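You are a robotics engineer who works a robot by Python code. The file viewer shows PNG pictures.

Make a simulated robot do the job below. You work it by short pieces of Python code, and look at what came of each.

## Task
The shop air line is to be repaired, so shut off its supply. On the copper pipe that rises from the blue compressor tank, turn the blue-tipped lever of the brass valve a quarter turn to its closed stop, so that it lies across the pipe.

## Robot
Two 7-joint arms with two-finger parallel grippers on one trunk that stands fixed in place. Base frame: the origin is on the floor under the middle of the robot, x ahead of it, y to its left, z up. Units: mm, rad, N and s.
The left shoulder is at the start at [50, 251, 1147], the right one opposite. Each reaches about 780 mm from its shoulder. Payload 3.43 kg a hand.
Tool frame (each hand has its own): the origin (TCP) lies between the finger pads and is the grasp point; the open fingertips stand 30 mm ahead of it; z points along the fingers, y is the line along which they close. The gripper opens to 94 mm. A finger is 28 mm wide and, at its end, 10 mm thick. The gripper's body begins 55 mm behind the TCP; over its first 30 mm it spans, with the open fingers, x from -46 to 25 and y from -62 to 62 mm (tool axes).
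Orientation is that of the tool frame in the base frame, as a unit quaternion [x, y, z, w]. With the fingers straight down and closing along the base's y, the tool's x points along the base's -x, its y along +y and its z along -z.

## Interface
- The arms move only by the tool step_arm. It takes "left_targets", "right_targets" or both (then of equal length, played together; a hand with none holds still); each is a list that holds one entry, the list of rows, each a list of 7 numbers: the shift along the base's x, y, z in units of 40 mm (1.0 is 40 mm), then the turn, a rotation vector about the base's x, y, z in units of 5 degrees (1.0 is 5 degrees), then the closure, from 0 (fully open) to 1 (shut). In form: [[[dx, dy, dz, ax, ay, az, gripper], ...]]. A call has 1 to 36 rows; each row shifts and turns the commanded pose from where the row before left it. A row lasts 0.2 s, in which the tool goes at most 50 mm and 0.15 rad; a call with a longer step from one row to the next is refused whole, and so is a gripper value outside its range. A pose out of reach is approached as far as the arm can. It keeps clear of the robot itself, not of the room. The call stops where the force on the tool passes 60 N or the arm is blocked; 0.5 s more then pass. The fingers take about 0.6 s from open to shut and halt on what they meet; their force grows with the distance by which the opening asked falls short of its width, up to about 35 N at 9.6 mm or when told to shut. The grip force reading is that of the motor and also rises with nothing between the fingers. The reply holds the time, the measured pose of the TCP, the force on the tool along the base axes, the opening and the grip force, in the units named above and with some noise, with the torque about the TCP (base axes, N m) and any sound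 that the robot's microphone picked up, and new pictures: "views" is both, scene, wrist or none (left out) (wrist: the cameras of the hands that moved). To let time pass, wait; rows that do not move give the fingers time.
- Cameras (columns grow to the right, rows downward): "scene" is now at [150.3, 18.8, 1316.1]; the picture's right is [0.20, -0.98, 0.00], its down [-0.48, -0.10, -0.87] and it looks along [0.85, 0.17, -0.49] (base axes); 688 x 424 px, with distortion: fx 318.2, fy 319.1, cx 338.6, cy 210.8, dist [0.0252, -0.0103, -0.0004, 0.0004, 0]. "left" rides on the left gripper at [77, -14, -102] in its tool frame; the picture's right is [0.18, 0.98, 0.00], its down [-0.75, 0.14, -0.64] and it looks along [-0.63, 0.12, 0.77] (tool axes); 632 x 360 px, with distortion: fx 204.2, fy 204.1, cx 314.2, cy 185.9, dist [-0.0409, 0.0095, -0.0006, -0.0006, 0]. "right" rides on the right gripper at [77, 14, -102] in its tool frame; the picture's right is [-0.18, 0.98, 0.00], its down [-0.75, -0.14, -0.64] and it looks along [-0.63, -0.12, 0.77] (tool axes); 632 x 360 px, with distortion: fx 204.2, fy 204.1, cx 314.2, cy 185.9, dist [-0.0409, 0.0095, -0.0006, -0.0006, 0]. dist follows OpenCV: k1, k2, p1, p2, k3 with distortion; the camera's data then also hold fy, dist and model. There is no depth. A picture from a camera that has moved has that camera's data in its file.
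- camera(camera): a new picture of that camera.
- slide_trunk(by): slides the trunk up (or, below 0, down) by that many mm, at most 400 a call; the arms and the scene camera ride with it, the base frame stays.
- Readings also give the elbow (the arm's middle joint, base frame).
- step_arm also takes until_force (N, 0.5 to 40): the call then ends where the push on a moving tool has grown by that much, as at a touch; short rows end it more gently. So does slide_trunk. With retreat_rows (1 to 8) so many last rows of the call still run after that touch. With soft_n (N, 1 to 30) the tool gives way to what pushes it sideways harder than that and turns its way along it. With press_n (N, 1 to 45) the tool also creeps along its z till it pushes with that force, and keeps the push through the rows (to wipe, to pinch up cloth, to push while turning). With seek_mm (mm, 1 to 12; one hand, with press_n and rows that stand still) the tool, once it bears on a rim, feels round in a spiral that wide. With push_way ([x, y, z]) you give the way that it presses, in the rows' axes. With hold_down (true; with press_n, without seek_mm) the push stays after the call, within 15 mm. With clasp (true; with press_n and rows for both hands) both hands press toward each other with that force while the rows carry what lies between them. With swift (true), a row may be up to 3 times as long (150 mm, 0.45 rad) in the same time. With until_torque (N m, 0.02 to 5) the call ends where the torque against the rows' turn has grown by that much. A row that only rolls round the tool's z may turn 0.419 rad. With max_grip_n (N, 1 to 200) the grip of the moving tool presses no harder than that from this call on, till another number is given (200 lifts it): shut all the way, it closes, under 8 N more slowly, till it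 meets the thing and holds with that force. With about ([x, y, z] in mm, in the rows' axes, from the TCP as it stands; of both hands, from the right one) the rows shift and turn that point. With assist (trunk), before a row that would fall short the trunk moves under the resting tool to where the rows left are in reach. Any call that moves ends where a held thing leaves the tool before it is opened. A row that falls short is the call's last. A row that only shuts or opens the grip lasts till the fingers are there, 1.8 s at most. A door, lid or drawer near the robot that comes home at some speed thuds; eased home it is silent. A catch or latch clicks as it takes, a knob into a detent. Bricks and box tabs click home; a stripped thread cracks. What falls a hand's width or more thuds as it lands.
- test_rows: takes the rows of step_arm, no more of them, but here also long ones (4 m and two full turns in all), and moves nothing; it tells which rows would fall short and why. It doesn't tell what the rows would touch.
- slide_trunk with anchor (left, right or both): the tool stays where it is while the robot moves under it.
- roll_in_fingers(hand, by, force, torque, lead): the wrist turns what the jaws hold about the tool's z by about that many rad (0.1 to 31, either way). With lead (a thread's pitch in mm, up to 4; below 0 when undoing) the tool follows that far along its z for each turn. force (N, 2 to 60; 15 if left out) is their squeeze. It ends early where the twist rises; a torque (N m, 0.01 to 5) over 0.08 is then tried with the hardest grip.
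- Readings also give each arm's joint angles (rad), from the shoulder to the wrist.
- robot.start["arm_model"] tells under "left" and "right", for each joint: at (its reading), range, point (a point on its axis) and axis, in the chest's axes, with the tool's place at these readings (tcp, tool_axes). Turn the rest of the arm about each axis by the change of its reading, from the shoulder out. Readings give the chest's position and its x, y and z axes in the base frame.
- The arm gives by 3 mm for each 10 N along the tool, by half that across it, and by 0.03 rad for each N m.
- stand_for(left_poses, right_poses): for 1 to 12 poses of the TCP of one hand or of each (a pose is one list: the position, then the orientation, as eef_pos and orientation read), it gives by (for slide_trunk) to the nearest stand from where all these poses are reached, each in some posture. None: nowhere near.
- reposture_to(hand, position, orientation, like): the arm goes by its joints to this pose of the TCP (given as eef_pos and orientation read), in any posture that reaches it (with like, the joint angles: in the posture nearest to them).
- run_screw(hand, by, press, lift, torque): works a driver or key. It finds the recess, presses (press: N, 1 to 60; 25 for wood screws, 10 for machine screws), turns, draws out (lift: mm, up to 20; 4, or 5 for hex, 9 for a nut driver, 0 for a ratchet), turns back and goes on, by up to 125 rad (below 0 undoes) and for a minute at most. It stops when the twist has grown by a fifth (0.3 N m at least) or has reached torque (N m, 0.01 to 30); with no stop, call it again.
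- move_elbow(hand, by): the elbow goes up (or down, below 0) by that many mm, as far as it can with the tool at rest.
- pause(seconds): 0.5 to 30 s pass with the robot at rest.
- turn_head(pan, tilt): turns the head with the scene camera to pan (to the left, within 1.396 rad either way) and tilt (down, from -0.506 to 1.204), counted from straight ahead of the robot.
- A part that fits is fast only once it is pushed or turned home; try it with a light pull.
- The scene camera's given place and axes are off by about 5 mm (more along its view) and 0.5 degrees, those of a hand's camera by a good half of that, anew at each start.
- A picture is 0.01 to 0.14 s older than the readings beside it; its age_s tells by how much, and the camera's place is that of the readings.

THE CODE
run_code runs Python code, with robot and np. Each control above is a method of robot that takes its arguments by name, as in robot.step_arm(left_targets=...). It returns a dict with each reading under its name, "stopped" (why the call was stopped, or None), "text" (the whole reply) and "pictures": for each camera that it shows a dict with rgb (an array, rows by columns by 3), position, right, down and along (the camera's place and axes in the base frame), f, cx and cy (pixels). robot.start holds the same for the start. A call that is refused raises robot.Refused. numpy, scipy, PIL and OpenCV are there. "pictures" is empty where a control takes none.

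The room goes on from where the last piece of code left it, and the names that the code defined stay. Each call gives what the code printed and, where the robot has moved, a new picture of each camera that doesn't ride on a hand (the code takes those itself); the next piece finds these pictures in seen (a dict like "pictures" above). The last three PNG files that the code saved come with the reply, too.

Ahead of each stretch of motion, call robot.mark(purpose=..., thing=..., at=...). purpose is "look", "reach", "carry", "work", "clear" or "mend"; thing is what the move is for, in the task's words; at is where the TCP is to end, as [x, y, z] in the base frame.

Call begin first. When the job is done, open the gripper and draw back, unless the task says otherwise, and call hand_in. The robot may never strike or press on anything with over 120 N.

Request:
begin()

```text
The code runs in /workdir/runs/start0.
time: 0.0
left_eef_pos: [361.6, 179.7, 1313.8]
left_orientation: [0.0, 1.0, 0.001, 0.001]
left_ft_force: [0.2, 0.2, -0.2]
left_ft_torque: [0.0, 0.0, 0.02]
left_grip_width: 93.7
left_grasp_force: 0.0
left_joint angles: [2.546, 0.515, -1.766, 1.375, -0.77, 2.011, -2.18]
left_elbow: [205.1, 378.3, 1368.3]
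right_eef_pos: [324.7, -104.2, 1209.2]
right_orientation: [0.0, 1.0, 0.0, 0.0]
right_ft_force: [0.5, -0.2, -0.4]
right_ft_torque: [0.0, 0.02, -0.01]
right_grip_width: 94.1
right_grasp_force: 0.2
right_joint angles: [1.993, 0.438, -1.176, 1.773, -1.028, 2.011, -1.602]
right_elbow: [300.1, -358.5, 1269.6]
trunk travel left (down, up): [-363.0, 69.0]
chest position: [0.6, 0.6, 1146.8]
chest axes: [[1.0, 0.0004, 0.0], [-0.0004, 1.0, 0.0], [0.0, 0.0, 1.0]]
head pan, tilt: [0.201, 0.513]
at 0 s; pictures: scene
```

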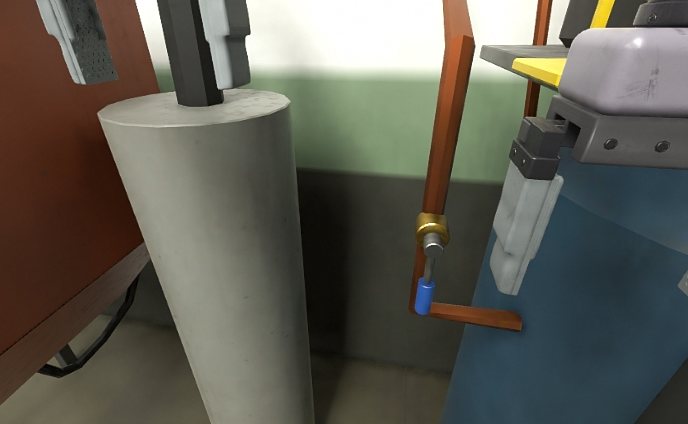

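```python
from PIL import Image
import json
print(robot.start.keys())
print(robot.start['arm_model'])
P={}
for c in ['scene','left','right']:
    r=robot.camera(camera=c)
    p=r['pictures'][c]; P[c]=p
    print(c,{k:v for k,v in p.items() if k!='rgb'})
    im=Image.fromarray(p['rgb'])
    im.resize((im.width*2,im.height*2),Image.LANCZOS).save(f'{c}0.png')
```

```text
dict_keys(['stopped', 'text', 'time', 'left_eef_pos', 'left_orientation', 'left_ft_force', 'left_ft_torque', 'left_grip_width', 'left_grasp_force', 'left_joint angles', 'left_elbow', 'right_eef_pos', 'right_orientation', 'right_ft_force', 'right_ft_torque', 'right_grip_width', 'right_grasp_force', 'right_joint angles', 'right_elbow', 'trunk travel left (down, up)', 'chest position', 'chest axes', 'head pan, tilt', 'pictures', 'arm_model'])
{'left': {'at': [2.54626, 0.51487, -1.7661, 1.37532, -0.76899, 2.00992, -2.18027], 'range': [[-1.15192, 2.96706], [-0.40143, 2.56563], [-2.56563, 2.56563], [0.03491, 2.51327], [-2.86234, 2.86234], [-2.00713, 2.00713], [-3.00197, 3.00197]], 'point': [[50.0, 186.7, 0.0], [50.0, 251.1, 0.0], [93.6, 295.1, 64.3], [203.9, 380.6, 220.3], [259.5, 325.2, 272.5], [361.0, 179.9, 355.9], [361.0, 179.9, 300.9]], 'axis': [[0.0, -1.0, 0.0], [-0.828, 0.0, 0.5607], [-0.488, -0.4924, -0.7206], [0.7586, 0.1689, -0.6292], [-0.5182, 0.7419, -0.4256], [0.8198, 0.5727, 0.0002], [-0.0004, 0.0003, 1.0]], 'slides': [False, False, False, False, False, False, False], 'tcp': [361.1, 179.9, 165.9], 'tool_axes': [[-1.0, -0.0003, -0.0004], [-0.0002, 1.0, -0.0003], [0.0004, -0.0003, -1.0]]}, 'right': {'at': [1.99369, 0.43773, -1.1767, 1.7736, -1.02817, 2.00992, -1.60256], 'range': [[-1.15192, 2.96706], [-0.40143, 2.56563], [-2.56563, 2.56563], [0.03491, 2.51327], [-2.86234, 2.86234], [-2.00713, 2.00713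], [-3.00197, 3.00197]], 'point': [[50.0, -186.7, 0.0], [50.0, -251.1, 0.0], [123.7, -289.0, 33.2], [299.8, -360.5, 120.9], [319.4, -282.1, 169.4], [325.0, -105.0, 252.7], [325.0, -105.0, 197.7]], 'axis': [[0.0, -1.0, 0.0], [0.4105, 0.0, -0.9119], [0.8259, -0.4238, 0.3718], [-0.5274, -0.3479, 0.7751], [0.0287, 0.9045, 0.4254], [-0.9995, 0.0315, 0.0004], [-0.0003, 0.0003, -1.0]], 'slides': [False, False, False, False, False, False, False], 'tcp': [325.0, -104.9, 62.7], 'tool_axes': [[-1.0, -0.0001, 0.0003], [-0.0001, 1.0, 0.0003], [-0.0003, 0.0003, -1.0]]}}
scene {'position': array([ 150.3,   18.8, 1316.1]), 'right': array([ 0.1999, -0.9798,  0.    ]), 'down': array([-0.4814, -0.0982, -0.871 ]), 'along': array([ 0.8534,  0.1741, -0.4913]), 'f': 318.2, 'cx': 338.6, 'cy': 210.8, 'fy': 319.1, 'dist': array([ 0.0252, -0.0103, -0.0004,  0.0004,  0.    ]), 'model': 'radial', 'age_s': 0.124}
left {'position': array([ 283.7,  165. , 1414.4]), 'right': array([-1.850e-01,  9.827e-01, -3.000e-04]), 'down': array([0.7539, 0.1421, 0.6414]), 'along': array([ 0.6304,  0.1185, -0.7673]), 'f': 204.2, 'cx': 314.2, 'cy': 185.9, 'fy': 204.1, 'dist': array([-0.0409,  0.0095, -0.0006, -0.0006,  0.    ]), 'model': 'radial', 'age_s': 0.113}
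right {'position': array([ 247.9,  -88.3, 1310.5]), 'right': array([ 0.183 ,  0.9831, -0.0019]), 'down': array([ 0.7537, -0.1391,  0.6423]), 'along': array([ 0.6312, -0.1189, -0.7665]), 'f': 204.2, 'cx': 314.2, 'cy': 185.9, 'fy': 204.1, 'dist': array([-0.0409,  0.0095, -0.0006, -0.0006,  0.    ]), 'model': 'radial', 'age_s': 0.128}
at 0 s; pictures: scene0.png, left0.png, right0.png
```

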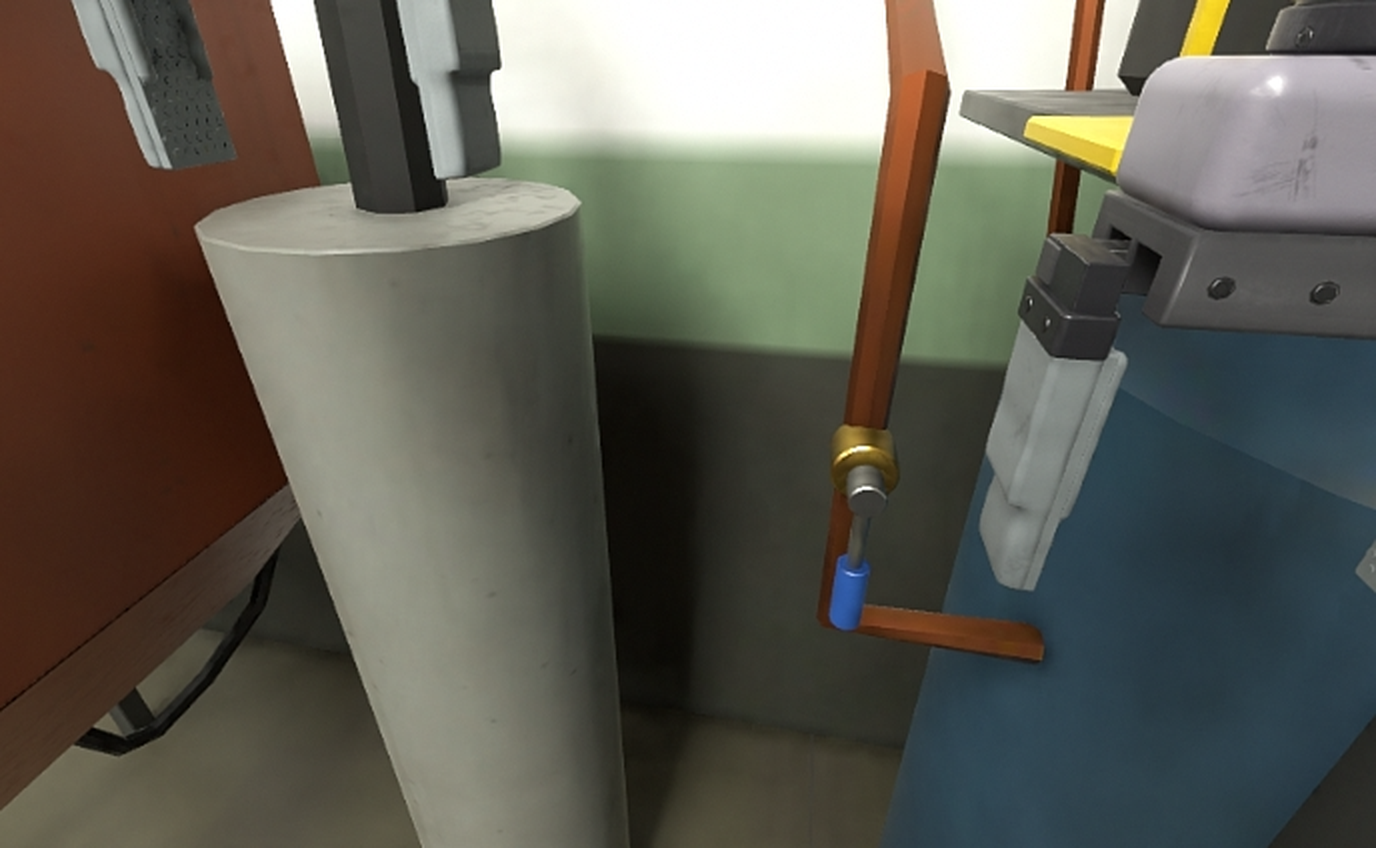

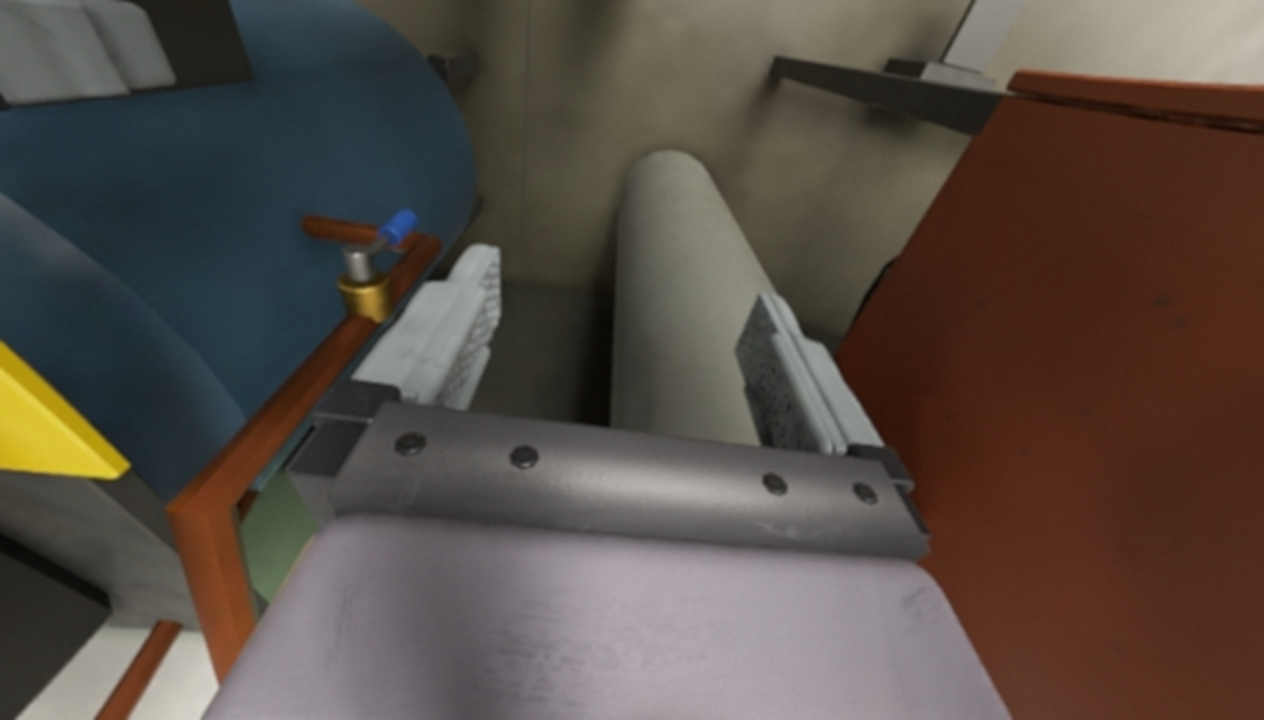

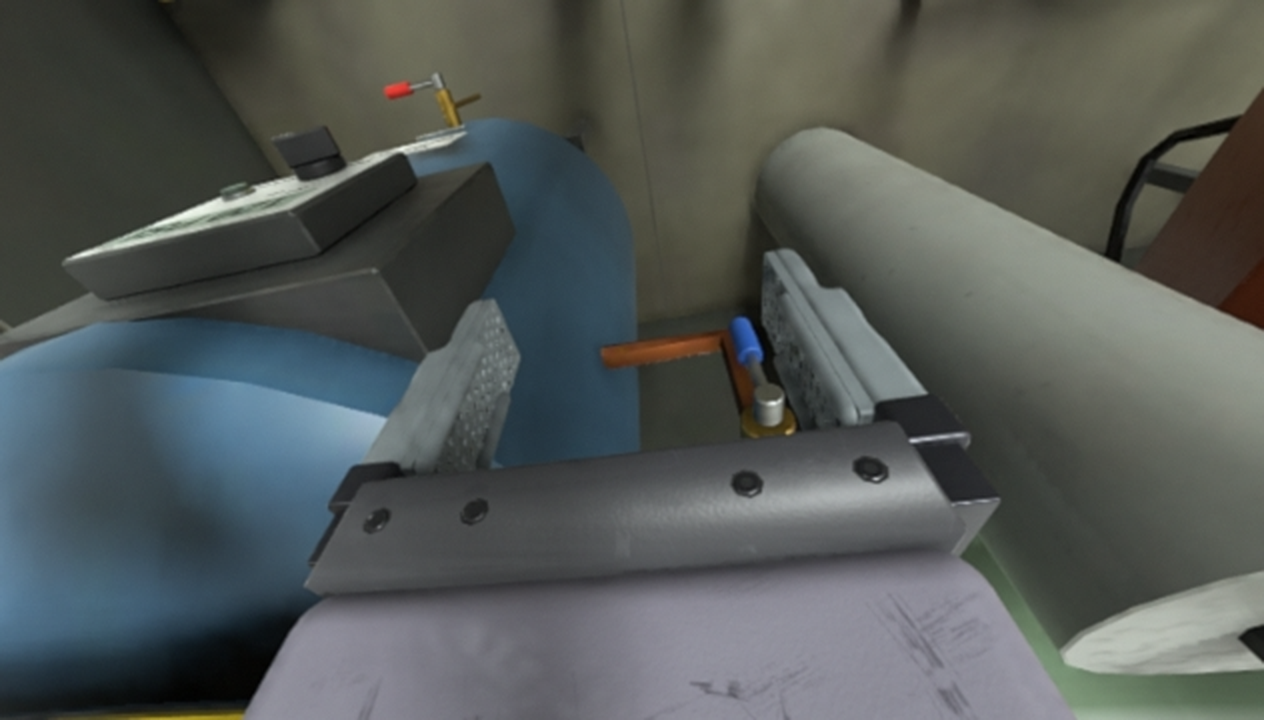

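```python
import cv2
def crop(p,x0,y0,x1,y1,s,name):
    im=cv2.resize(p['rgb'][y0:y1,x0:x1],None,fx=s,fy=s,interpolation=cv2.INTER_CUBIC)
    im=np.ascontiguousarray(im)
    for x in range((x0//10+1)*10,x1,10):
        X=int((x-x0+0.5)*s); cv2.line(im,(X,0),(X,8),(255,255,0),1); cv2.putText(im,str(x),(X-12,20),0,0.4,(255,255,0),1)
    for y in range((y0//10+1)*10,y1,10):
        Y=int((y-y0+0.5)*s); cv2.line(im,(0,Y),(8,Y),(255,255,0),1); cv2.putText(im,str(y),(10,Y+4),0,0.4,(255,255,0),1)
    Image.fromarray(im).save(name)
crop(P['scene'],380,200,490,330,8,'a.png')
crop(P['left'],140,85,240,175,10,'b.png')
crop(P['right'],330,140,430,230,10,'c.png')
```

```text
at 0 s; pictures: a.png, b.png, c.png
```

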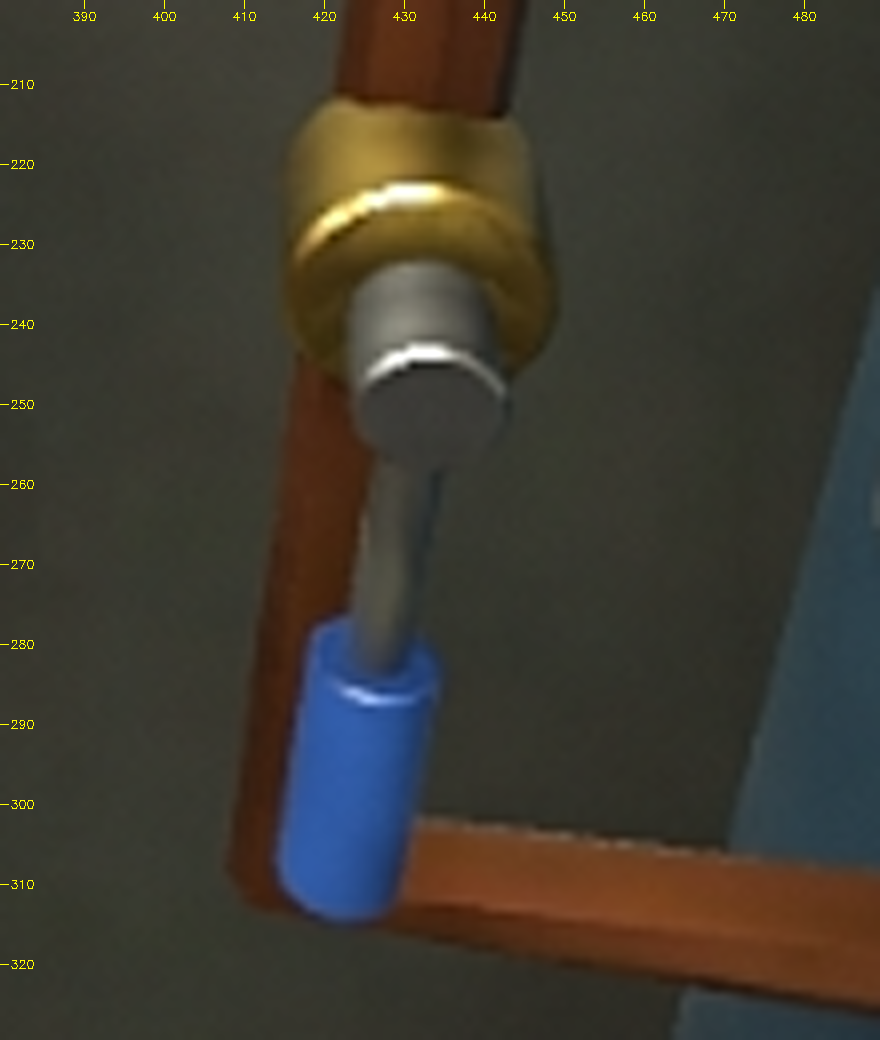

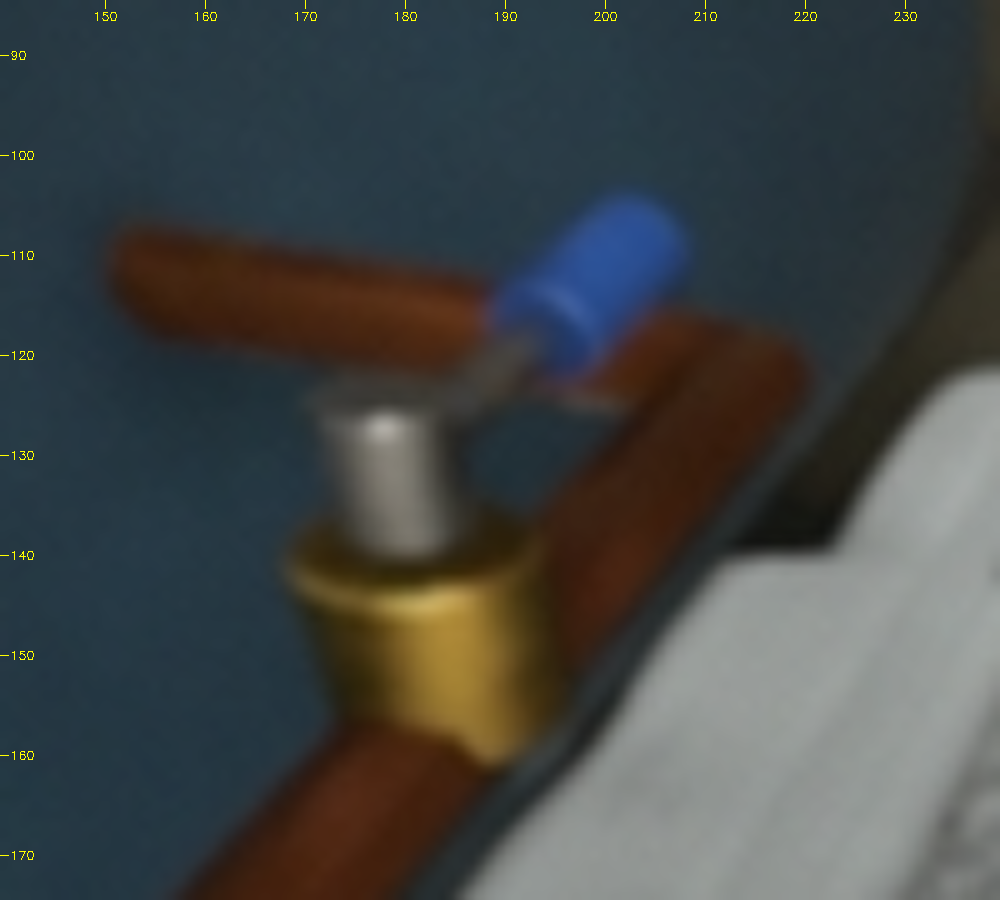

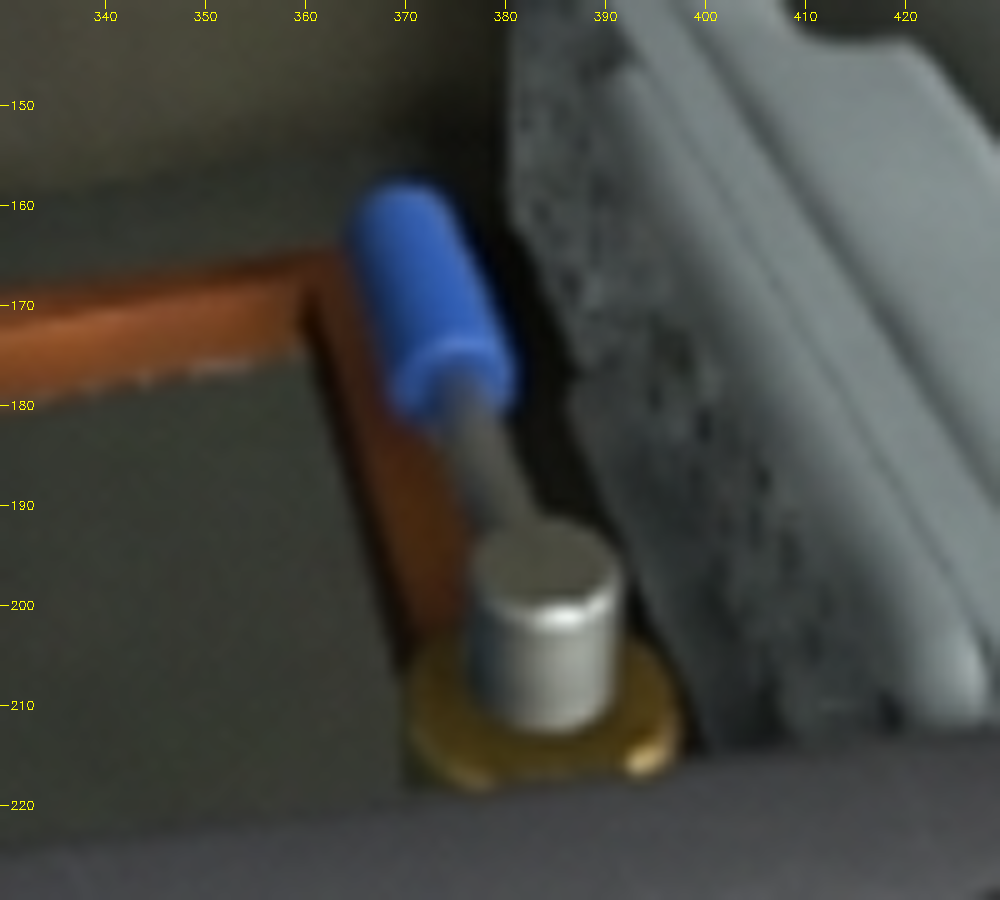

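```python
def K(p): return np.array([[p['f'],0,p['cx']],[0,p['fy'],p['cy']],[0,0,1.]])
def Rm(p): return np.array([p['right'],p['down'],p['along']])
def ray(p,uv):
    n=cv2.undistortPoints(np.array([[uv]],float),K(p),np.array(p['dist']))[0,0]
    d=Rm(p).T@np.array([n[0],n[1],1.]); return np.array(p['position']),d/np.linalg.norm(d)
def proj(p,X):
    X=np.atleast_2d(X).astype(float); Xc=(X-p['position'])@Rm(p).T
    return cv2.projectPoints(Xc,np.zeros(3),np.zeros(3),K(p),np.array(p['dist']))[0][:,0]
def tri(obs):
    A=np.zeros((3,3));b=np.zeros(3)
    for p,uv in obs:
        o,d=ray(p,uv);M=np.eye(3)-np.outer(d,d);A+=M;b+=M@o
    X=np.linalg.solve(A,b)
    return X,[np.round(proj(p,X)[0]-uv,1) for p,uv in obs]
S,L,R=P['scene'],P['left'],P['right']
pts={
'hubtop':[(S,(433.3,250.5)),(L,(177.5,124.3)),(R,(384,196))],
'blue_top':[(S,(426.5,282)),(L,(194,117.8)),(R,(374.6,178.2))],
'blue_bot':[(S,(421.8,309)),(L,(203,108.5)),(R,(370,162))],
'brassface':[(S,(432,236.5)),(L,(181,140)),(R,(383.8,210.5))],
'corner':[(S,(415,307)),(L,(214,122)),(R,(364,170))],
'tank':[(S,(520,322)),(L,(153,112.5)),(R,(302,178.5))],
'topcorner':[(S,(459,42)),(L,(101,254))],
}
T={}
for k,o in pts.items():
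    X,e=tri(o);T[k]=X;print(k,X.round(1),e)
    if len(o)==3:
        for i,j in [(0,1),(0,2),(1,2)]: print('    ',tri([o[i],o[j]])[0].round(1))
```

```text
hubtop [ 454.3  -27.8 1102.4] [array([0.6, 0.1]), array([0. , 0.4]), array([ 0.4, -0.4])]
     [ 453.   -27.  1103.4]
     [ 457.2  -27.6 1100.4]
     [ 454.3  -28.1 1102.3]
blue_top [ 465.9  -28.3 1046.5] [array([ 0.7, -0.1]), array([0.1, 0.4]), array([ 0.3, -0.6])]
     [ 464.4  -27.4 1047.8]
     [ 470.   -28.  1042.9]
     [ 465.9  -28.7 1046.8]
blue_bot [ 462.   -27.7 1005.3] [array([ 0.7, -0.5]), array([ 0.4, -0. ]), array([ 0.1, -0.3])]
     [ 461.5  -27.5 1005.5]
     [ 465.1  -27.2 1001.5]
     [ 461.8  -28.  1006.4]
brassface [ 482.2  -27.6 1103.4] [array([ 0.5, -0.4]), array([0.1, 0.4]), array([ 0.2, -0.8])]
     [ 481.1  -27.1 1103.7]
     [ 486.2  -27.4 1100.7]
     [ 482.   -27.8 1104. ]
corner [512.7 -28.5 956.8] [array([ 3.1, -0.3]), array([0.9, 0.6]), array([ 1.1, -1. ])]
     [506.5 -25.1 963.9]
     [532.1 -27.  935.2]
     [512.7 -30.8 957.8]
tank [ 511.4 -166.1  959.2] [array([-1.1, -0.5]), array([-0.1, -0.1]), array([-0.5, -0.1])]
     [ 513.4 -168.5  956.1]
     [ 507.4 -164.6  963.6]
     [ 511.  -164.9  960.3]
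topcorner [ 511.   -23.  1303.2] [array([-2.1,  2.6]), array([-3.1,  1.6])]
at 0 s; pictures: none, as the robot has not moved
```

```python
def onz(p,uv,z):
    o,d=ray(p,uv);return o+d*(z-o[2])/d[2]
def onx(p,uv,x):
    o,d=ray(p,uv);return o+d*(x-o[0])/d[0]
# column: silhouette azimuths
def az(p,uv):
    o,d=ray(p,uv);return o[:2],np.degrees(np.arctan2(d[1],d[0]))
sil=[(S,(290,110)),(S,(313,420)),(S,(98,118)),(S,(209,420)),(L,(306,200)),(L,(310,95)),(L,(385,143)),(L,(352,85)),(R,(420,66)),(R,(630,163)),(R,(378,100)),(R,(530,328))]
for s in sil: print(az(*s))
from scipy.optimize import least_squares
def res(v):
    out=[]
    for s in sil:
        o,a=az(*s);a=np.radians(a);n=np.array([-np.sin(a),np.cos(a)])
        out.append(abs((v[:2]-o)@n)-v[2])
    return out
r=least_squares(res,[600,250,90]);print('column',r.x,np.round(r.fun,1))
print('col top',tri([(S,(290,101)),(R,(531,329))]))
# box
print('box back-bottom',tri([(L,(126,39)),(R,(257.5,115))]))
print('box back-top',tri([(L,(2,54)),(R,(212.5,178.5))]))
for n,uv in dict(tf=(188.5,135),tb=(212.5,178.5),bf=(245,81.5),bb=(257.5,115),panel_tl=(146,105),panel_tr=(32,131),knob=(162,63),panel_bl=(201,76)).items():
    print(n,[onz(R,uv,z).round() for z in (1100,1050,1000,900,800)])
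```

```text
(array([150.3,  18.8]), np.float64(19.97715781061939))
(array([150.3,  18.8]), np.float64(19.781082869871856))
(array([150.3,  18.8]), np.float64(47.98723076228095))
(array([150.3,  18.8]), np.float64(47.683041255964326))
(array([283.7, 165. ]), np.float64(7.338246768659278))
(array([283.7, 165. ]), np.float64(6.651086913529497))
(array([283.7, 165. ]), np.float64(46.724153402869334))
(array([283.7, 165. ]), np.float64(46.56350161962327))
(array([247.9, -88.3]), np.float64(60.432537490426775))
(array([247.9, -88.3]), np.float64(60.55646328527265))
(array([247.9, -88.3]), np.float64(34.242964469473506))
(array([247.9, -88.3]), np.float64(32.102309027888495))
column [668.28117196 362.04744967 147.37539998] [ -1.7   0.3   7.7   4.6  -1.1   3.8  -2.5  -3.6  -4.   -2.7 -11.6  10.7]
col top (array([ 780.72392801,  246.57405119, 1194.97352432]), [array([-0.1, -1. ]), array([-0.7, -1.1])])
box back-bottom (array([ 390.81805061, -243.71655238,  865.02324002]), [array([ 0.1, -0.3]), array([0. , 0.3])])
box back-top (array([ 403.10692462, -272.3508493 , 1072.44971731]), [array([ 0.5, -0.3]), array([-0.1,  0.5])])
tf [array([ 322., -247., 1100.]), array([ 339., -284., 1050.]), array([ 357., -322., 1000.]), array([ 392., -397.,  900.]), array([ 427., -472.,  800.])]
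tb [array([ 384., -250., 1100.]), array([ 417., -289., 1050.]), array([ 449., -328., 1000.]), array([ 514., -405.,  900.]), array([ 579., -482.,  800.])]
bf [array([ 282., -162., 1100.]), array([ 290., -179., 1050.]), array([ 298., -197., 1000.]), array([ 314., -232.,  900.]), array([ 331., -267.,  800.])]
bb [array([ 315., -162., 1100.]), array([ 331., -179., 1050.]), array([ 347., -196., 1000.]), array([ 379., -231.,  900.]), array([ 411., -266.,  800.])]
panel_tl [array([ 283., -272., 1100.]), array([ 291., -315., 1050.]), array([ 299., -359., 1000.]), array([ 316., -446.,  900.]), array([ 332., -533.,  800.])]
panel_tr [array([ 283., -422., 1100.]), array([ 291., -502., 1050.]), array([ 300., -581., 1000.]), array([ 316., -740.,  900.]), array([ 333., -898.,  800.])]
knob [array([ 252., -231., 1100.]), array([ 253., -265., 1050.]), array([ 254., -298., 1000.]), array([ 256., -366.,  900.]), array([ 258., -434.,  800.])]
panel_bl [array([ 269., -201., 1100.]), array([ 274., -228., 1050.]), array([ 279., -254., 1000.]), array([ 290., -308.,  900.]), array([ 300., -362.,  800.])]
at 0 s; pictures: none, as the robot has not moved
```

```python
from scipy.spatial.transform import Rotation as Rot, Slerp
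st=robot.start
p0=np.array(st['left_eef_pos']);R0=Rot.from_quat(st['left_orientation'])
Rg=Rot.from_matrix(np.array([[0,0,-1],[0,1,0],[1,0,0]]).T)
hub=np.array([464.,-27.8,1102.7])
def rows_from(ps,Rs,g):
    out=[]
    for i in range(1,len(ps)):
        gi=g[i-1] if hasattr(g,'__len__') else g
        out.append([*((ps[i]-ps[i-1])/40),*(np.degrees((Rs[i]*Rs[i-1].inv()).as_rotvec())/5),gi])
    return [[float(v) for v in r] for r in out]
def bez(c,t):
    c=[np.array(x,float) for x in c]
    while len(c)>1: c=[(1-t)*a+t*b for a,b in zip(c[:-1],c[1:])]
    return c[0]
pre=np.array([395.,-27.8,1025.])
N=20
ts=np.linspace(0,1,N+1); ss=ts*ts*(3-2*ts)*0.6+0.4*ts
ps=[bez([p0,[375,150,1170],[370,10,1030],pre],s) for s in ss]
sl=Slerp([0,1],Rot.concatenate([R0,Rg]));Rs=[sl(min(1,s)) for s in ss]
rows1=rows_from(ps,Rs,0.4)
grasp=np.array([456.,-27.8,1025.])
for sg in (1,-1):
    pp=[pre,grasp];RR=[Rg,Rg]
    for a in np.linspace(0,90,10)[1:]:
        q=Rot.from_rotvec([sg*np.radians(a),0,0]);pp.append(hub+q.apply(grasp-hub));RR.append(q*Rg)
    r=robot.test_rows(left_targets=[rows1+rows_from(pp,RR,0.4)])
    print(sg,r['text'])
print(r.keys())
print('cable',tri([(S,(60,373)),(R,(573,79))]))
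print('car edge',tri([(S,(135,277)),(R,(557,127))]))
```

```text
1 left hand would fall short: row 16, 20 (row 16: the arm would meet the robot's body; short by 13.0 mm and 0.087 rad; another posture of the arm reaches the last pose; with assist the robot looks for a place from which the rows are in reach)
-1 left hand would fall short: row 16, 20 (row 16: the arm would meet the robot's body; short by 13.0 mm and 0.087 rad; no clear posture reaches the last pose from here; it does with the tool turned by [0.0, -0.192, -0.192] rad about the base axes; with assist the robot looks for a place from which the rows are in reach)
dict_keys(['stopped', 'text', 'left hand would fall short', 'pictures'])
cable (array([ 856.0358812 , 1577.62140586, -170.45804288]), [array([-0.1, -0.6]), array([-0.4, -0.3])])
car edge (array([589.03295466, 544.63348126, 819.88776799]), [array([10.4, 10.5]), array([16.2,  3.5])])
at 0 s; pictures: scene
```

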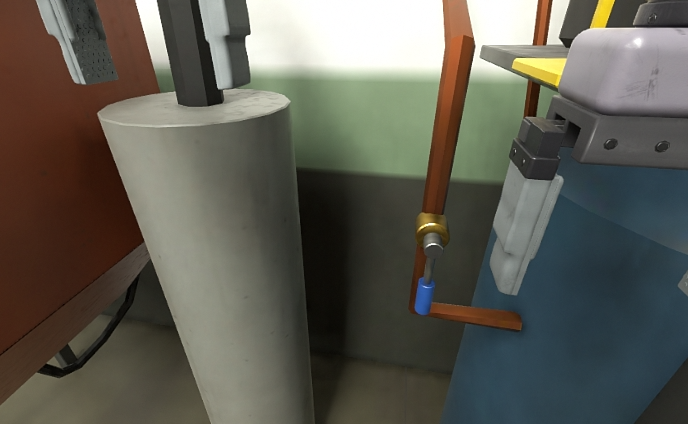

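```python
def plan(yaw,pitch,back=65,N=20):
    Rg2=Rot.from_euler('z',-yaw,degrees=True)*Rot.from_euler('y',pitch,degrees=True)*Rg
    z=Rg2.apply([0,0,1])
    c=np.array([464.,-27.8,1025.]); g=c-8*z; pre=g-back*z
    ts=np.linspace(0,1,N+1); ss=ts*ts*(3-2*ts)*0.6+0.4*ts
    ps=[bez([p0,[400,160,1200],pre+np.array([-10,50,30]),pre],s) for s in ss]
    sl=Slerp([0,1],Rot.concatenate([R0,Rg2]));Rs=[sl(min(1,s)) for s in ss]
    return ps,Rs,pre,g,Rg2
for yaw,pitch in [(10,0),(15,0),(20,0),(25,0),(30,0),(20,-10),(20,10)]:
    ps,Rs,pre,g,Rg2=plan(yaw,pitch)
    rows1=rows_from(ps,Rs,0.4)
    for sg in (1,-1):
        pp=[pre,g];RR=[Rg2,Rg2]
        for a in np.linspace(0,93,10)[1:]:
            q=Rot.from_rotvec([sg*np.radians(a),0,0]);pp.append(hub+q.apply(g-hub));RR.append(q*Rg2)
        for k in range(2):
            pp.append(pp[-1]-45*RR[-1].apply([0,0,1]));RR.append(RR[-1])
        r=robot.test_rows(left_targets=[rows1+rows_from(pp,RR,0.4)])
        print(yaw,pitch,sg,r['text'])
```

```text
10 0 1 left hand would fall short: row 20 (row 20: the arm would meet the robot's body; short by 4.0 mm and 0.035 rad; the last pose is in reach with the trunk moved by -100.0 mm; with assist the robot looks for a place from which the rows are in reach)
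10 0 -1 left hand would fall short: row 20, 26, 27, 28, 29, 30, 31, 32 (row 20: the arm would meet the robot's body; short by 4.0 mm and 0.035 rad; no clear posture reaches the last pose from here; it does with the tool turned by [0.07, -0.384, -0.349] rad about the base axes; with assist the robot looks for a place from which the rows are in reach)
15 0 1 every row is in reach
15 0 -1 left hand would fall short: row 23, 24, 25, 26, 27, 28, 29, 30, 31, 32 (row 23: the arm would meet the robot's body; short by 13.0 mm and 0.175 rad; no clear posture reaches the last pose from here; it does with the tool turned by [0.105, -0.384, -0.332] rad about the base axes; with assist the robot looks for a place from which the rows are in reach)
20 0 1 left hand would fall short: row 20, 21, 22, 23 (row 20: the arm would meet the robot's body; short by 5.0 mm and 0.035 rad; another posture of the arm reaches the last pose; with assist the robot looks for a place from which the rows are in reach)
20 0 -1 left hand would fall short: row 20, 21, 22, 23, 24, 25, 26, 27, 28, 29, 30, 31, 32 (row 20: the arm would meet the robot's body; short by 5.0 mm and 0.035 rad; no clear posture reaches the last pose from here; it does with the tool turned by [0.122, -0.384, -0.332] rad about the base axes; with assist the robot looks for a place from which the rows are in reach)
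25 0 1 left hand would fall short: row 17, 18, 19, 20, 21, 22, 23, 24, 25 (row 17: the arm would meet the robot's body; short by 4.0 mm and 0.035 rad; another posture of the arm reaches the last pose; with assist the robot looks for a place from which the rows are in reach)
25 0 -1 left hand would fall short: row 17, 18, 19, 20, 21, 22, 23, 24, 25, 26, 27, 28, 29, 30, 31, 32 (row 17: the arm would meet the robot's body; short by 4.0 mm and 0.035 rad; no clear posture reaches the last pose from here; it does with the tool turned by [0.07, -0.192, -0.157] rad about the base axes; with assist the robot looks for a place from which the rows are in reach)
30 0 1 left hand would fall short: row 15, 16, 17, 18, 19, 20, 21, 22, 23, 24, 25 (row 15: joint 4, 5 at its end (1 is at the shoulder); short by 6.0 mm and 0.035 rad; another posture of the arm reaches the last pose; with assist the robot looks for a place from which the rows are in reach)
30 0 -1 left hand would fall short: row 15, 16, 17, 18, 19, 20, 21, 22, 23, 24, 25, 26, 27, 28, 29, 30, 31, 32 (row 15: joint 4, 5 at its end (1 is at the shoulder); short by 6.0 mm and 0.035 rad; no clear posture reaches the last pose from here; it does with the tool turned by [0.087, -0.192, -0.157] rad about the base axes; with assist the robot looks for a place from which the rows are in reach)
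20 -10 1 left hand would fall short: row 17, 18, 19, 20, 21, 22, 23, 24, 25, 26, 27 (row 17: the arm would meet the robot's body; short by 4.0 mm and 0.017 rad; another posture of the arm reaches the last pose; with assist the robot looks for a place from which the rows are in reach)
20 -10 -1 left hand would fall short: row 17, 18, 19, 20, 21, 22, 23, 24, 25, 26, 27, 28, 29, 30, 31, 32 (row 17: the arm would meet the robot's body; short by 4.0 mm and 0.017 rad; no clear posture reaches the last pose from here; it does with the tool turned by [0.192, -0.384, -0.314] rad about the base axes; with assist the robot looks for a place from which the rows are in reach)
20 10 1 every row is in reach
20 10 -1 left hand would fall short: row 23, 24, 25, 26, 27, 28, 29, 30, 31, 32 (row 23: the arm would meet the robot's body; short by 12.0 mm and 0.175 rad; the last pose is in reach with the trunk moved by -200.0 mm; with assist the robot looks for a place from which the rows are in reach)
at 0 s; pictures: scene
```

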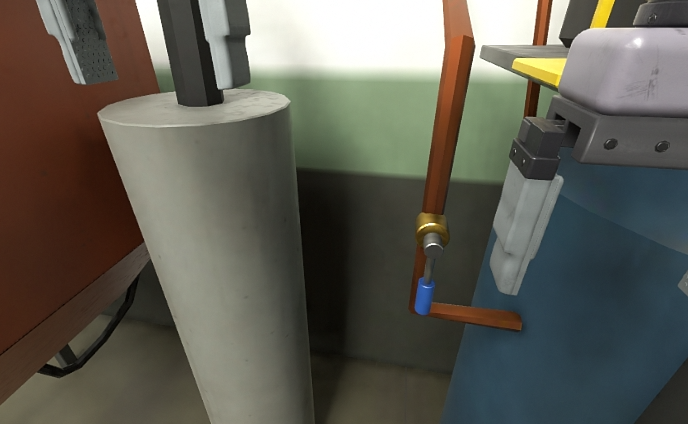

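```python
def plan2(hand,yaw,pitch,roll=0,back=50,N=20):
    p0=np.array(st[hand+'_eef_pos']);R0=Rot.from_quat(st[hand+'_orientation'])
    Rg2=Rot.from_euler('z',-yaw,degrees=True)*Rot.from_euler('y',pitch,degrees=True)*Rg*Rot.from_euler('z',roll,degrees=True)
    z=Rg2.apply([0,0,1])
    c=np.array([464.,-27.8,1025.]); g=c-6*z; pre=g-back*z
    ts=np.linspace(0,1,N+1); ss=ts*ts*(3-2*ts)*0.6+0.4*ts
    ps=[bez([p0,(2*p0+pre)/3,pre-15*z+(p0-pre)*0.2,pre],s) for s in ss]
    sl=Slerp([0,1],Rot.concatenate([R0,Rg2]));Rs=[sl(min(1,s)) for s in ss]
    return ps,Rs,pre,g,Rg2
def full(hand,yaw,pitch,sg,roll=0):
    ps,Rs,pre,g,Rg2=plan2(hand,yaw,pitch,roll)
    pp=ps+[g];RR=Rs+[Rg2]
    for a in np.linspace(0,93,10)[1:]:
        q=Rot.from_rotvec([sg*np.radians(a),0,0]);pp.append(hub+q.apply(g-hub));RR.append(q*Rg2)
    for k in range(2):
        pp.append(pp[-1]-35*RR[-1].apply([0,0,1]));RR.append(RR[-1])
    return pp,RR
for hand,opts in (('right',[(0,0),(0,10),(0,20),(0,30),(-10,0),(-10,10),(-10,20),(-20,10),(-20,20),(-20,30)]),('left',[(0,10),(0,20),(10,10),(10,20),(20,20),(20,30)])):
  for yaw,pitch in opts:
    for sg in (1,-1):
        pp,RR=full(hand,yaw,pitch,sg)
        r=robot.test_rows(**{hand+'_targets':[rows_from(pp,RR,0.5)]})
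        print(hand,yaw,pitch,sg,r['text'][:170])
```

```text
right 0 0 1 every row is in reach
right 0 0 -1 right hand would fall short: row 32 (row 32: joint 4 at its end (1 is at the shoulder); short by 13.0 mm and 0.0 rad; the last pose is in reach with the trunk moved by 50
right 0 10 1 every row is in reach
right 0 10 -1 every row is in reach
right 0 20 1 every row is in reach
right 0 20 -1 every row is in reach
right 0 30 1 right hand would fall short: row 28, 29, 30, 31, 32 (row 28: joint 5 at its end (1 is at the shoulder); short by 12.0 mm and 0.157 rad; another posture of the arm reaches
right 0 30 -1 right hand would fall short: row 32 (row 32: the arm would meet the robot's body; short by 23.0 mm and 0.0 rad; another posture of the arm reaches the last pose; with ass
right -10 0 1 right hand would fall short: row 32 (row 32: the arm would meet the robot's body; short by 36.0 mm and 0.0 rad; another posture of the arm reaches the last pose; with ass
right -10 0 -1 right hand would fall short: row 32 (row 32: joint 4 at its end (1 is at the shoulder); short by 11.0 mm and 0.0 rad; the last pose is in reach with the trunk moved by -5
right -10 10 1 every row is in reach
right -10 10 -1 every row is in reach
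right -10 20 1 right hand would fall short: row 27, 28, 29, 30, 31, 32 (row 27: the arm would meet the robot's body; short by 10.0 mm and 0.14 rad; another posture of the arm reaches th
right -10 20 -1 every row is in reach
right -20 10 1 right hand would fall short: row 20, 21, 22, 23, 24, 25, 26, 27, 28, 29, 30, 31, 32 (row 20: joint 3, 5 at its end (1 is at the shoulder); short by 3.0 mm and 0.017 rad; 
right -20 10 -1 right hand would fall short: row 20, 21, 22 (row 20: joint 3, 5 at its end (1 is at the shoulder); short by 3.0 mm and 0.017 rad; another posture of the arm reaches the l
right -20 20 1 right hand would fall short: row 22, 23, 24, 25, 26, 27, 28, 29, 30, 31, 32 (row 22: joint 3, 5 at its end (1 is at the shoulder); short by 6.0 mm and 0.087 rad; another 
right -20 20 -1 every row is in reach
right -20 30 1 right hand would fall short: row 24, 25, 26, 27, 28, 29, 30, 31, 32 (row 24: joint 5 at its end (1 is at the shoulder); short by 13.0 mm and 0.192 rad; another posture of
right -20 30 -1 every row is in reach
left 0 10 1 left hand would fall short: row 17 (row 17: the arm would meet the robot's body; short by 5.0 mm and 0.017 rad; another posture of the arm reaches the last pose; with ass
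left 0 10 -1 left hand would fall short: row 17 (row 17: the arm would meet the robot's body; short by 5.0 mm and 0.017 rad; the last pose is in reach with the trunk moved by -100.0 m
left 0 20 1 left hand would fall short: row 19, 32 (row 19: the arm would meet the robot's body; short by 5.0 mm and 0.017 rad; another posture of the arm reaches the last pose; with
left 0 20 -1 left hand would fall short: row 19 (row 19: the arm would meet the robot's body; short by 5.0 mm and 0.017 rad; another posture of the arm reaches the last pose; with ass
left 10 10 1 every row is in reach
left 10 10 -1 left hand would fall short: row 29, 30, 31, 32 (row 29: the arm would meet the robot's body; short by 7.0 mm and 0.087 rad; the last pose is in reach with the trunk moved
left 10 20 1 left hand would fall short: row 32 (row 32: the arm would meet the robot's body; short by 10.0 mm and 0.0 rad; the last pose is in reach with the trunk moved by -50.0 mm;
left 10 20 -1 left hand would fall short: row 28, 29, 30, 31, 32 (row 28: the arm would meet the robot's body; short by 8.0 mm and 0.105 rad; another posture of the arm reaches the las
left 20 20 1 left hand would fall short: row 30, 31 (row 30: the arm would meet the robot's body; short by 4.0 mm and 0.052 rad; another posture of the arm reaches the last pose; with
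left 20 20 -1 left hand would fall short: row 24, 25, 26, 27, 28, 29, 30, 31, 32 (row 24: the arm would meet the robot's body; short by 13.0 mm and 0.157 rad; another posture of the ar
left 20 30 1 left hand would fall short: row 27, 28, 29, 30, 31, 32 (row 27: the arm would meet the other arm; short by 5.0 mm and 0.087 rad; the last pose is in reach with the trunk 
left 20 30 -1 left hand would fall short: row 24, 25, 26, 27, 28, 29, 30, 31, 32 (row 24: joint 5 at its end (1 is at the shoulder); short by 6.0 mm and 0.087 rad; another posture of t
at 0 s; pictures: scene
```

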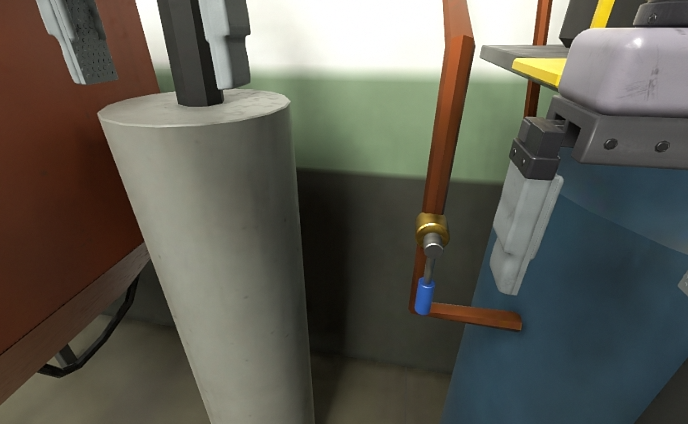

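```python
AM=st['arm_model'];chest=np.array(st['chest position'])
def fk(hand,q):
    m=AM[hand];Rr=np.eye(3);t=np.zeros(3);pts=[];axs=[]
    for i in range(7):
        p=np.array(m['point'][i]);a=np.array(m['axis'][i]);a=a/np.linalg.norm(a)
        pts.append(Rr@p+t+chest);axs.append(Rr@a)
        Ri=Rot.from_rotvec(a*(q[i]-m['at'][i])).as_matrix()
        t=t+Rr@(p-Ri@p);Rr=Rr@Ri
    return Rr@np.array(m['tcp'])+t+chest,Rr@np.array(m['tool_axes']).T,np.array(pts),np.array(axs)
def ik(hand,q,p,Rt):
    q=np.array(q,float);rg=np.array(AM[hand]['range'])
    for it in range(80):
        x,Rr,pts,axs=fk(hand,q)
        e=np.r_[(p-x)/300,(Rt*Rot.from_matrix(Rr).inv()).as_rotvec()]
        if np.linalg.norm(e)<1e-4:break
        J=np.vstack([np.cross(axs,x-pts).T/300,axs.T])
        dq=J.T@np.linalg.solve(J@J.T+1e-3*np.eye(6),e)
        bad=((q>=rg[:,1])&(dq>0))|((q<=rg[:,0])&(dq<0))
        if bad.any():
            J[:,bad]=0;dq=J.T@np.linalg.solve(J@J.T+1e-3*np.eye(6),e)
        q=np.clip(q+0.5*dq,rg[:,0],rg[:,1])
    return q,np.linalg.norm(e),pts
np.set_printoptions(suppress=True,linewidth=200)
for hand,yaw,pitch in [('right',0,15),('right',0,30),('left',10,10)]:
  for sg in (1,-1):
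    pp,RR=full(hand,yaw,pitch,sg);q=st[hand+'_joint angles'];print(hand,yaw,pitch,sg)
    for i,(p,Rt) in enumerate(zip(pp,RR)):
        q,e,pts=ik(hand,q,p,Rt)
        if (i%4==0 and sg==1 and i<=20) or i in(21,24,27,30,32): print(i,q.round(2),round(e,3),'elb',pts[3].round(),'wr',pts[5].round())
```

```text
right 0 15 1
0 [ 2.    0.44 -1.18  1.78 -1.03  2.01 -1.6 ] 0.0 elb [ 300. -360. 1268.] wr [ 325. -104. 1399.]
4 [ 1.98  0.44 -1.21  1.91 -1.21  1.92 -1.57] 0.0 elb [ 301. -361. 1264.] wr [ 301.  -93. 1371.]
8 [ 1.96  0.42 -1.32  2.11 -1.54  1.8  -1.46] 0.0 elb [ 307. -354. 1257.] wr [ 267.  -73. 1309.]
12 [ 1.92  0.33 -1.54  2.27 -2.    1.76 -1.24] 0.0 elb [ 321. -327. 1247.] wr [ 238.  -52. 1223.]
16 [ 1.88  0.19 -1.81  2.29 -2.43  1.82 -1.05] 0.0 elb [ 334. -286. 1232.] wr [ 226.  -36. 1140.]
20 [ 1.85  0.09 -1.99  2.25 -2.66  1.9  -0.94] 0.0 elb [ 340. -258. 1220.] wr [ 226.  -28. 1089.]
21 [ 1.84  0.13 -2.05  2.11 -2.73  1.73 -0.98] 0.0 elb [ 340. -271. 1216.] wr [ 275.  -28. 1076.]
24 [ 1.76  0.12 -1.96  2.07 -2.86  1.66 -0.57] 0.0 elb [ 344. -269. 1195.] wr [ 275.  -14. 1079.]
27 [ 1.92  0.04 -2.04  2.05 -2.86  1.58  0.09] 0.0 elb [ 334. -244. 1239.] wr [ 275.   -4. 1090.]
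30 [ 2.08 -0.03 -2.11  2.05 -2.86  1.58  0.74] 0.0 elb [ 315. -224. 1283.] wr [ 275.   -1. 1104.]
32 [ 2.1  -0.06 -2.05  2.27 -2.8   1.82  0.78] 0.0 elb [ 311. -215. 1288.] wr [ 207.  -19. 1103.]
right 0 15 -1
21 [ 1.84  0.13 -2.05  2.11 -2.73  1.73 -0.98] 0.0 elb [ 340. -271. 1216.] wr [ 275.  -28. 1076.]
24 [ 2.    0.09 -2.17  2.15 -2.57  1.77 -1.34] 0.0 elb [ 326. -261. 1260.] wr [ 275.  -42. 1080.]
27 [ 2.17  0.02 -2.28  2.19 -2.44  1.78 -1.73] 0.0 elb [ 303. -242. 1305.] wr [ 275.  -52. 1090.]
30 [ 2.35 -0.08 -2.37  2.2  -2.36  1.76 -2.14] 0.0 elb [ 270. -213. 1345.] wr [ 275.  -55. 1104.]
32 [ 2.35 -0.16 -2.19  2.33 -2.18  1.96 -2.06] 0.0 elb [ 265. -186. 1343.] wr [ 207.  -37. 1103.]
right 0 30 1
0 [ 2.    0.44 -1.18  1.78 -1.03  2.01 -1.6 ] 0.0 elb [ 300. -360. 1268.] wr [ 325. -104. 1399.]
4 [ 1.98  0.44 -1.21  1.88 -1.18  1.93 -1.59] 0.0 elb [ 303. -359. 1264.] wr [ 309.  -93. 1374.]
8 [ 1.95  0.41 -1.3   2.03 -1.46  1.81 -1.52] 0.0 elb [ 309. -353. 1256.] wr [ 286.  -73. 1324.]
12 [ 1.91  0.35 -1.46  2.16 -1.82  1.73 -1.37] 0.0 elb [ 319. -335. 1245.] wr [ 265.  -52. 1255.]
16 [ 1.88  0.27 -1.65  2.21 -2.17  1.72 -1.22] 0.0 elb [ 330. -310. 1233.] wr [ 254.  -36. 1189.]
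20 [ 1.85  0.21 -1.78  2.21 -2.39  1.74 -1.13] 0.0 elb [ 335. -293. 1224.] wr [ 251.  -28. 1148.]
21 [ 1.8   0.23 -1.86  2.08 -2.48  1.61 -1.19] 0.0 elb [ 338. -300. 1209.] wr [ 294.  -28. 1123.]
24 [ 1.65  0.3  -1.74  2.11 -2.72  1.45 -0.84] 0.0 elb [ 340. -319. 1167.] wr [ 294.  -38. 1120.]
27 [ 2.2   0.06 -2.24  2.12 -2.86  1.15  0.34] 0.0 elb [ 298. -253. 1313.] wr [ 294.  -46. 1112.]
30 [ 2.65 -0.4  -2.57  2.11 -2.86  1.22  1.62] 0.252 elb [ 177. -124. 1386.] wr [ 300.  -48. 1136.]
32 [ 2.76 -0.4  -2.49  2.39 -2.86  1.41  1.69] 0.029 elb [ 181. -123. 1383.] wr [ 229.  -76. 1102.]
right 0 30 -1
21 [ 1.8   0.23 -1.86  2.08 -2.48  1.61 -1.19] 0.0 elb [ 338. -300. 1209.] wr [ 294.  -28. 1123.]
24 [ 1.94  0.14 -1.98  2.05 -2.32  1.77 -1.53] 0.0 elb [ 331. -274. 1247.] wr [ 294.  -17. 1120.]
27 [ 2.08  0.03 -2.11  2.03 -2.22  1.9  -1.87] 0.0 elb [ 316. -242. 1282.] wr [ 294.  -10. 1112.]
30 [ 2.21 -0.1  -2.25  2.01 -2.19  1.98 -2.24] 0.0 elb [ 294. -204. 1313.] wr [ 294.   -8. 1102.]
32 [ 2.33 -0.31 -2.17  2.06 -1.91  2.01 -2.08] 0.0 elb [ 261. -145. 1330.] wr [ 234.   27. 1100.]
left 10 10 1
0 [ 2.56  0.51 -1.78  1.37 -0.76  2.01 -2.19] 0.0 elb [ 203.  380. 1369.] wr [ 361.  179. 1504.]
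4 [ 2.56  0.56 -1.77  1.63 -0.89  1.74 -2.09] 0.0 elb [ 199.  393. 1364.] wr [ 330.  154. 1458.]
8 [ 2.55  0.54 -1.82  2.   -1.2   1.36 -1.8 ] 0.0 elb [ 203.  388. 1364.] wr [ 284.  111. 1366.]
12 [ 2.51  0.3  -1.96  2.26 -1.82  1.15 -1.19] 0.0 elb [ 229.  321. 1376.] wr [ 243.   64. 1244.]
16 [ 2.34 -0.05 -2.12  2.27 -2.34  1.39 -0.69] 0.0 elb [ 270.  219. 1346.] wr [ 225.   30. 1133.]
20 [ 2.23 -0.26 -2.26  2.18 -2.54  1.59 -0.52] 0.0 elb [ 283.  161. 1310.] wr [ 225.   14. 1068.]
21 [ 2.18 -0.25 -2.34  2.03 -2.61  1.45 -0.56] 0.0 elb [ 292.  165. 1299.] wr [ 274.    6. 1059.]
24 [ 2.38 -0.29 -2.4   2.1  -2.41  1.32 -0.99] 0.0 elb [ 256.  154. 1339.] wr [ 274.   23. 1082.]
27 [ 2.58 -0.36 -2.43  2.13 -2.2   1.2  -1.49] 0.0 elb [ 209.  135. 1371.] wr [ 274.   26. 1112.]
30 [ 2.72 -0.4  -2.41  2.1  -2.02  1.18 -2.08] 0.0 elb [ 174.  123. 1386.] wr [ 274.   14. 1138.]
32 [ 2.86 -0.39 -2.18  2.23 -1.85  1.29 -2.09] 0.0 elb [ 137.  124. 1402.] wr [ 206.    1. 1150.]
left 10 10 -1
21 [ 2.18 -0.25 -2.34  2.03 -2.61  1.45 -0.56] 0.0 elb [ 292.  165. 1299.] wr [ 274.    6. 1059.]
24 [ 2.02 -0.22 -2.25  1.93 -2.79  1.57 -0.19] 0.0 elb [ 314.  170. 1260.] wr [ 274.  -22. 1048.]
27 [ 1.98 -0.27 -2.19  1.84 -2.86  1.65  0.26] 0.0 elb [ 314.  157. 1249.] wr [ 274.  -51. 1053.]
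30 [ 2.   -0.3  -2.13  1.77 -2.86  1.74  0.72] 0.0 elb [ 309.  148. 1254.] wr [ 274.  -73. 1072.]
32 [ 1.99 -0.36 -2.08  1.95 -2.82  1.98  0.75] 0.0 elb [ 304.  132. 1250.] wr [ 206.  -62. 1059.]
at 0 s; pictures: none, as the robot has not moved
```

```python
Y,e=tri([(S,(514,60)),(L,(64,233))]);print('yellow corner',Y,e)
for uv in [(0,171),(0,234),(58,238)]: print('L',onz(L,uv,Y[2]).round())
for uv in [(558,76),(565,59)]: print('S',onz(S,uv,Y[2]).round())
for uv in [(20,358),(122,357)]: print('R',onz(R,uv,Y[2]).round())
sil=[(S,(443,420)),(S,(480,275)),(L,(238,90)),(R,(318,150)),(R,(319,215))]
for s in sil: print(az(*s))
def res2(v):
    out=[]
    for s in sil:
        o,a=az(*s);a=np.radians(a);n=np.array([-np.sin(a),np.cos(a)])
        out.append(abs((v[:2]-o)@n)-v[2])
    out[2]=0
    out.append(np.linalg.norm(v[:2]-T['tank'][:2])-v[2]);out.append(np.linalg.norm(v[:2]-[403,-272])-v[2])
    return out
r=least_squares(res2,[650,-450,300]);print(r.x,r.fun)
for yaw,pitch in [(0,10),(0,12),(0,15),(4,12)]:
    for sg in (1,-1):
        pp,RR=full('right',yaw,pitch,sg)
        print(yaw,pitch,sg,robot.test_rows(right_targets=[rows_from(pp,RR,0.5)])['text'][:150])
```

```text
yellow corner [ 507.92138034  -73.27834882 1287.02641515] [array([-4. ,  4.3]), array([-5.9,  2.3])]
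L [ 420.  -64. 1287.]
L [ 517. -132. 1287.]
L [ 513.  -76. 1287.]
S [ 420.  -84. 1287.]
S [ 579. -145. 1287.]
R [ 367. -289. 1287.]
R [ 377. -229. 1287.]
(array([150.3,  18.8]), np.float64(-18.924303211018326))
(array([150.3,  18.8]), np.float64(-18.2318010790749))
(array([283.7, 165. ]), np.float64(-43.15654702765734))
(array([247.9, -88.3]), np.float64(-8.61887524301879))
(array([247.9, -88.3]), np.float64(-8.84311765743454))
[ 603.66457742 -368.17192229  222.44749916] [-3.42683701  3.25726068  0.          0.9485888  -0.59392524 -0.25794954  0.07286231]
0 10 1 every row is in reach
0 10 -1 every row is in reach
0 12 1 every row is in reach
0 12 -1 every row is in reach
0 15 1 every row is in reach
0 15 -1 every row is in reach
4 12 1 every row is in reach
4 12 -1 every row is in reach
at 0 s; pictures: scene
```

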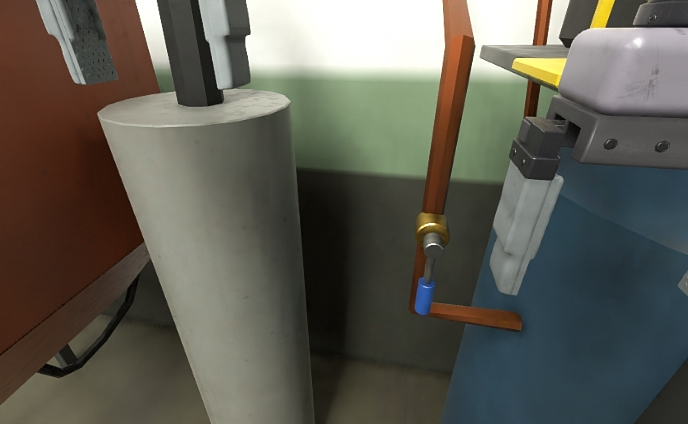

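```python
crop(P['scene'],430,0,640,130,6,'a.png')
crop(P['left'],0,150,150,360,5,'b.png')
crop(P['right'],0,260,200,360,6,'c.png')
```

```text
at 0 s; pictures: a.png, b.png, c.png
```

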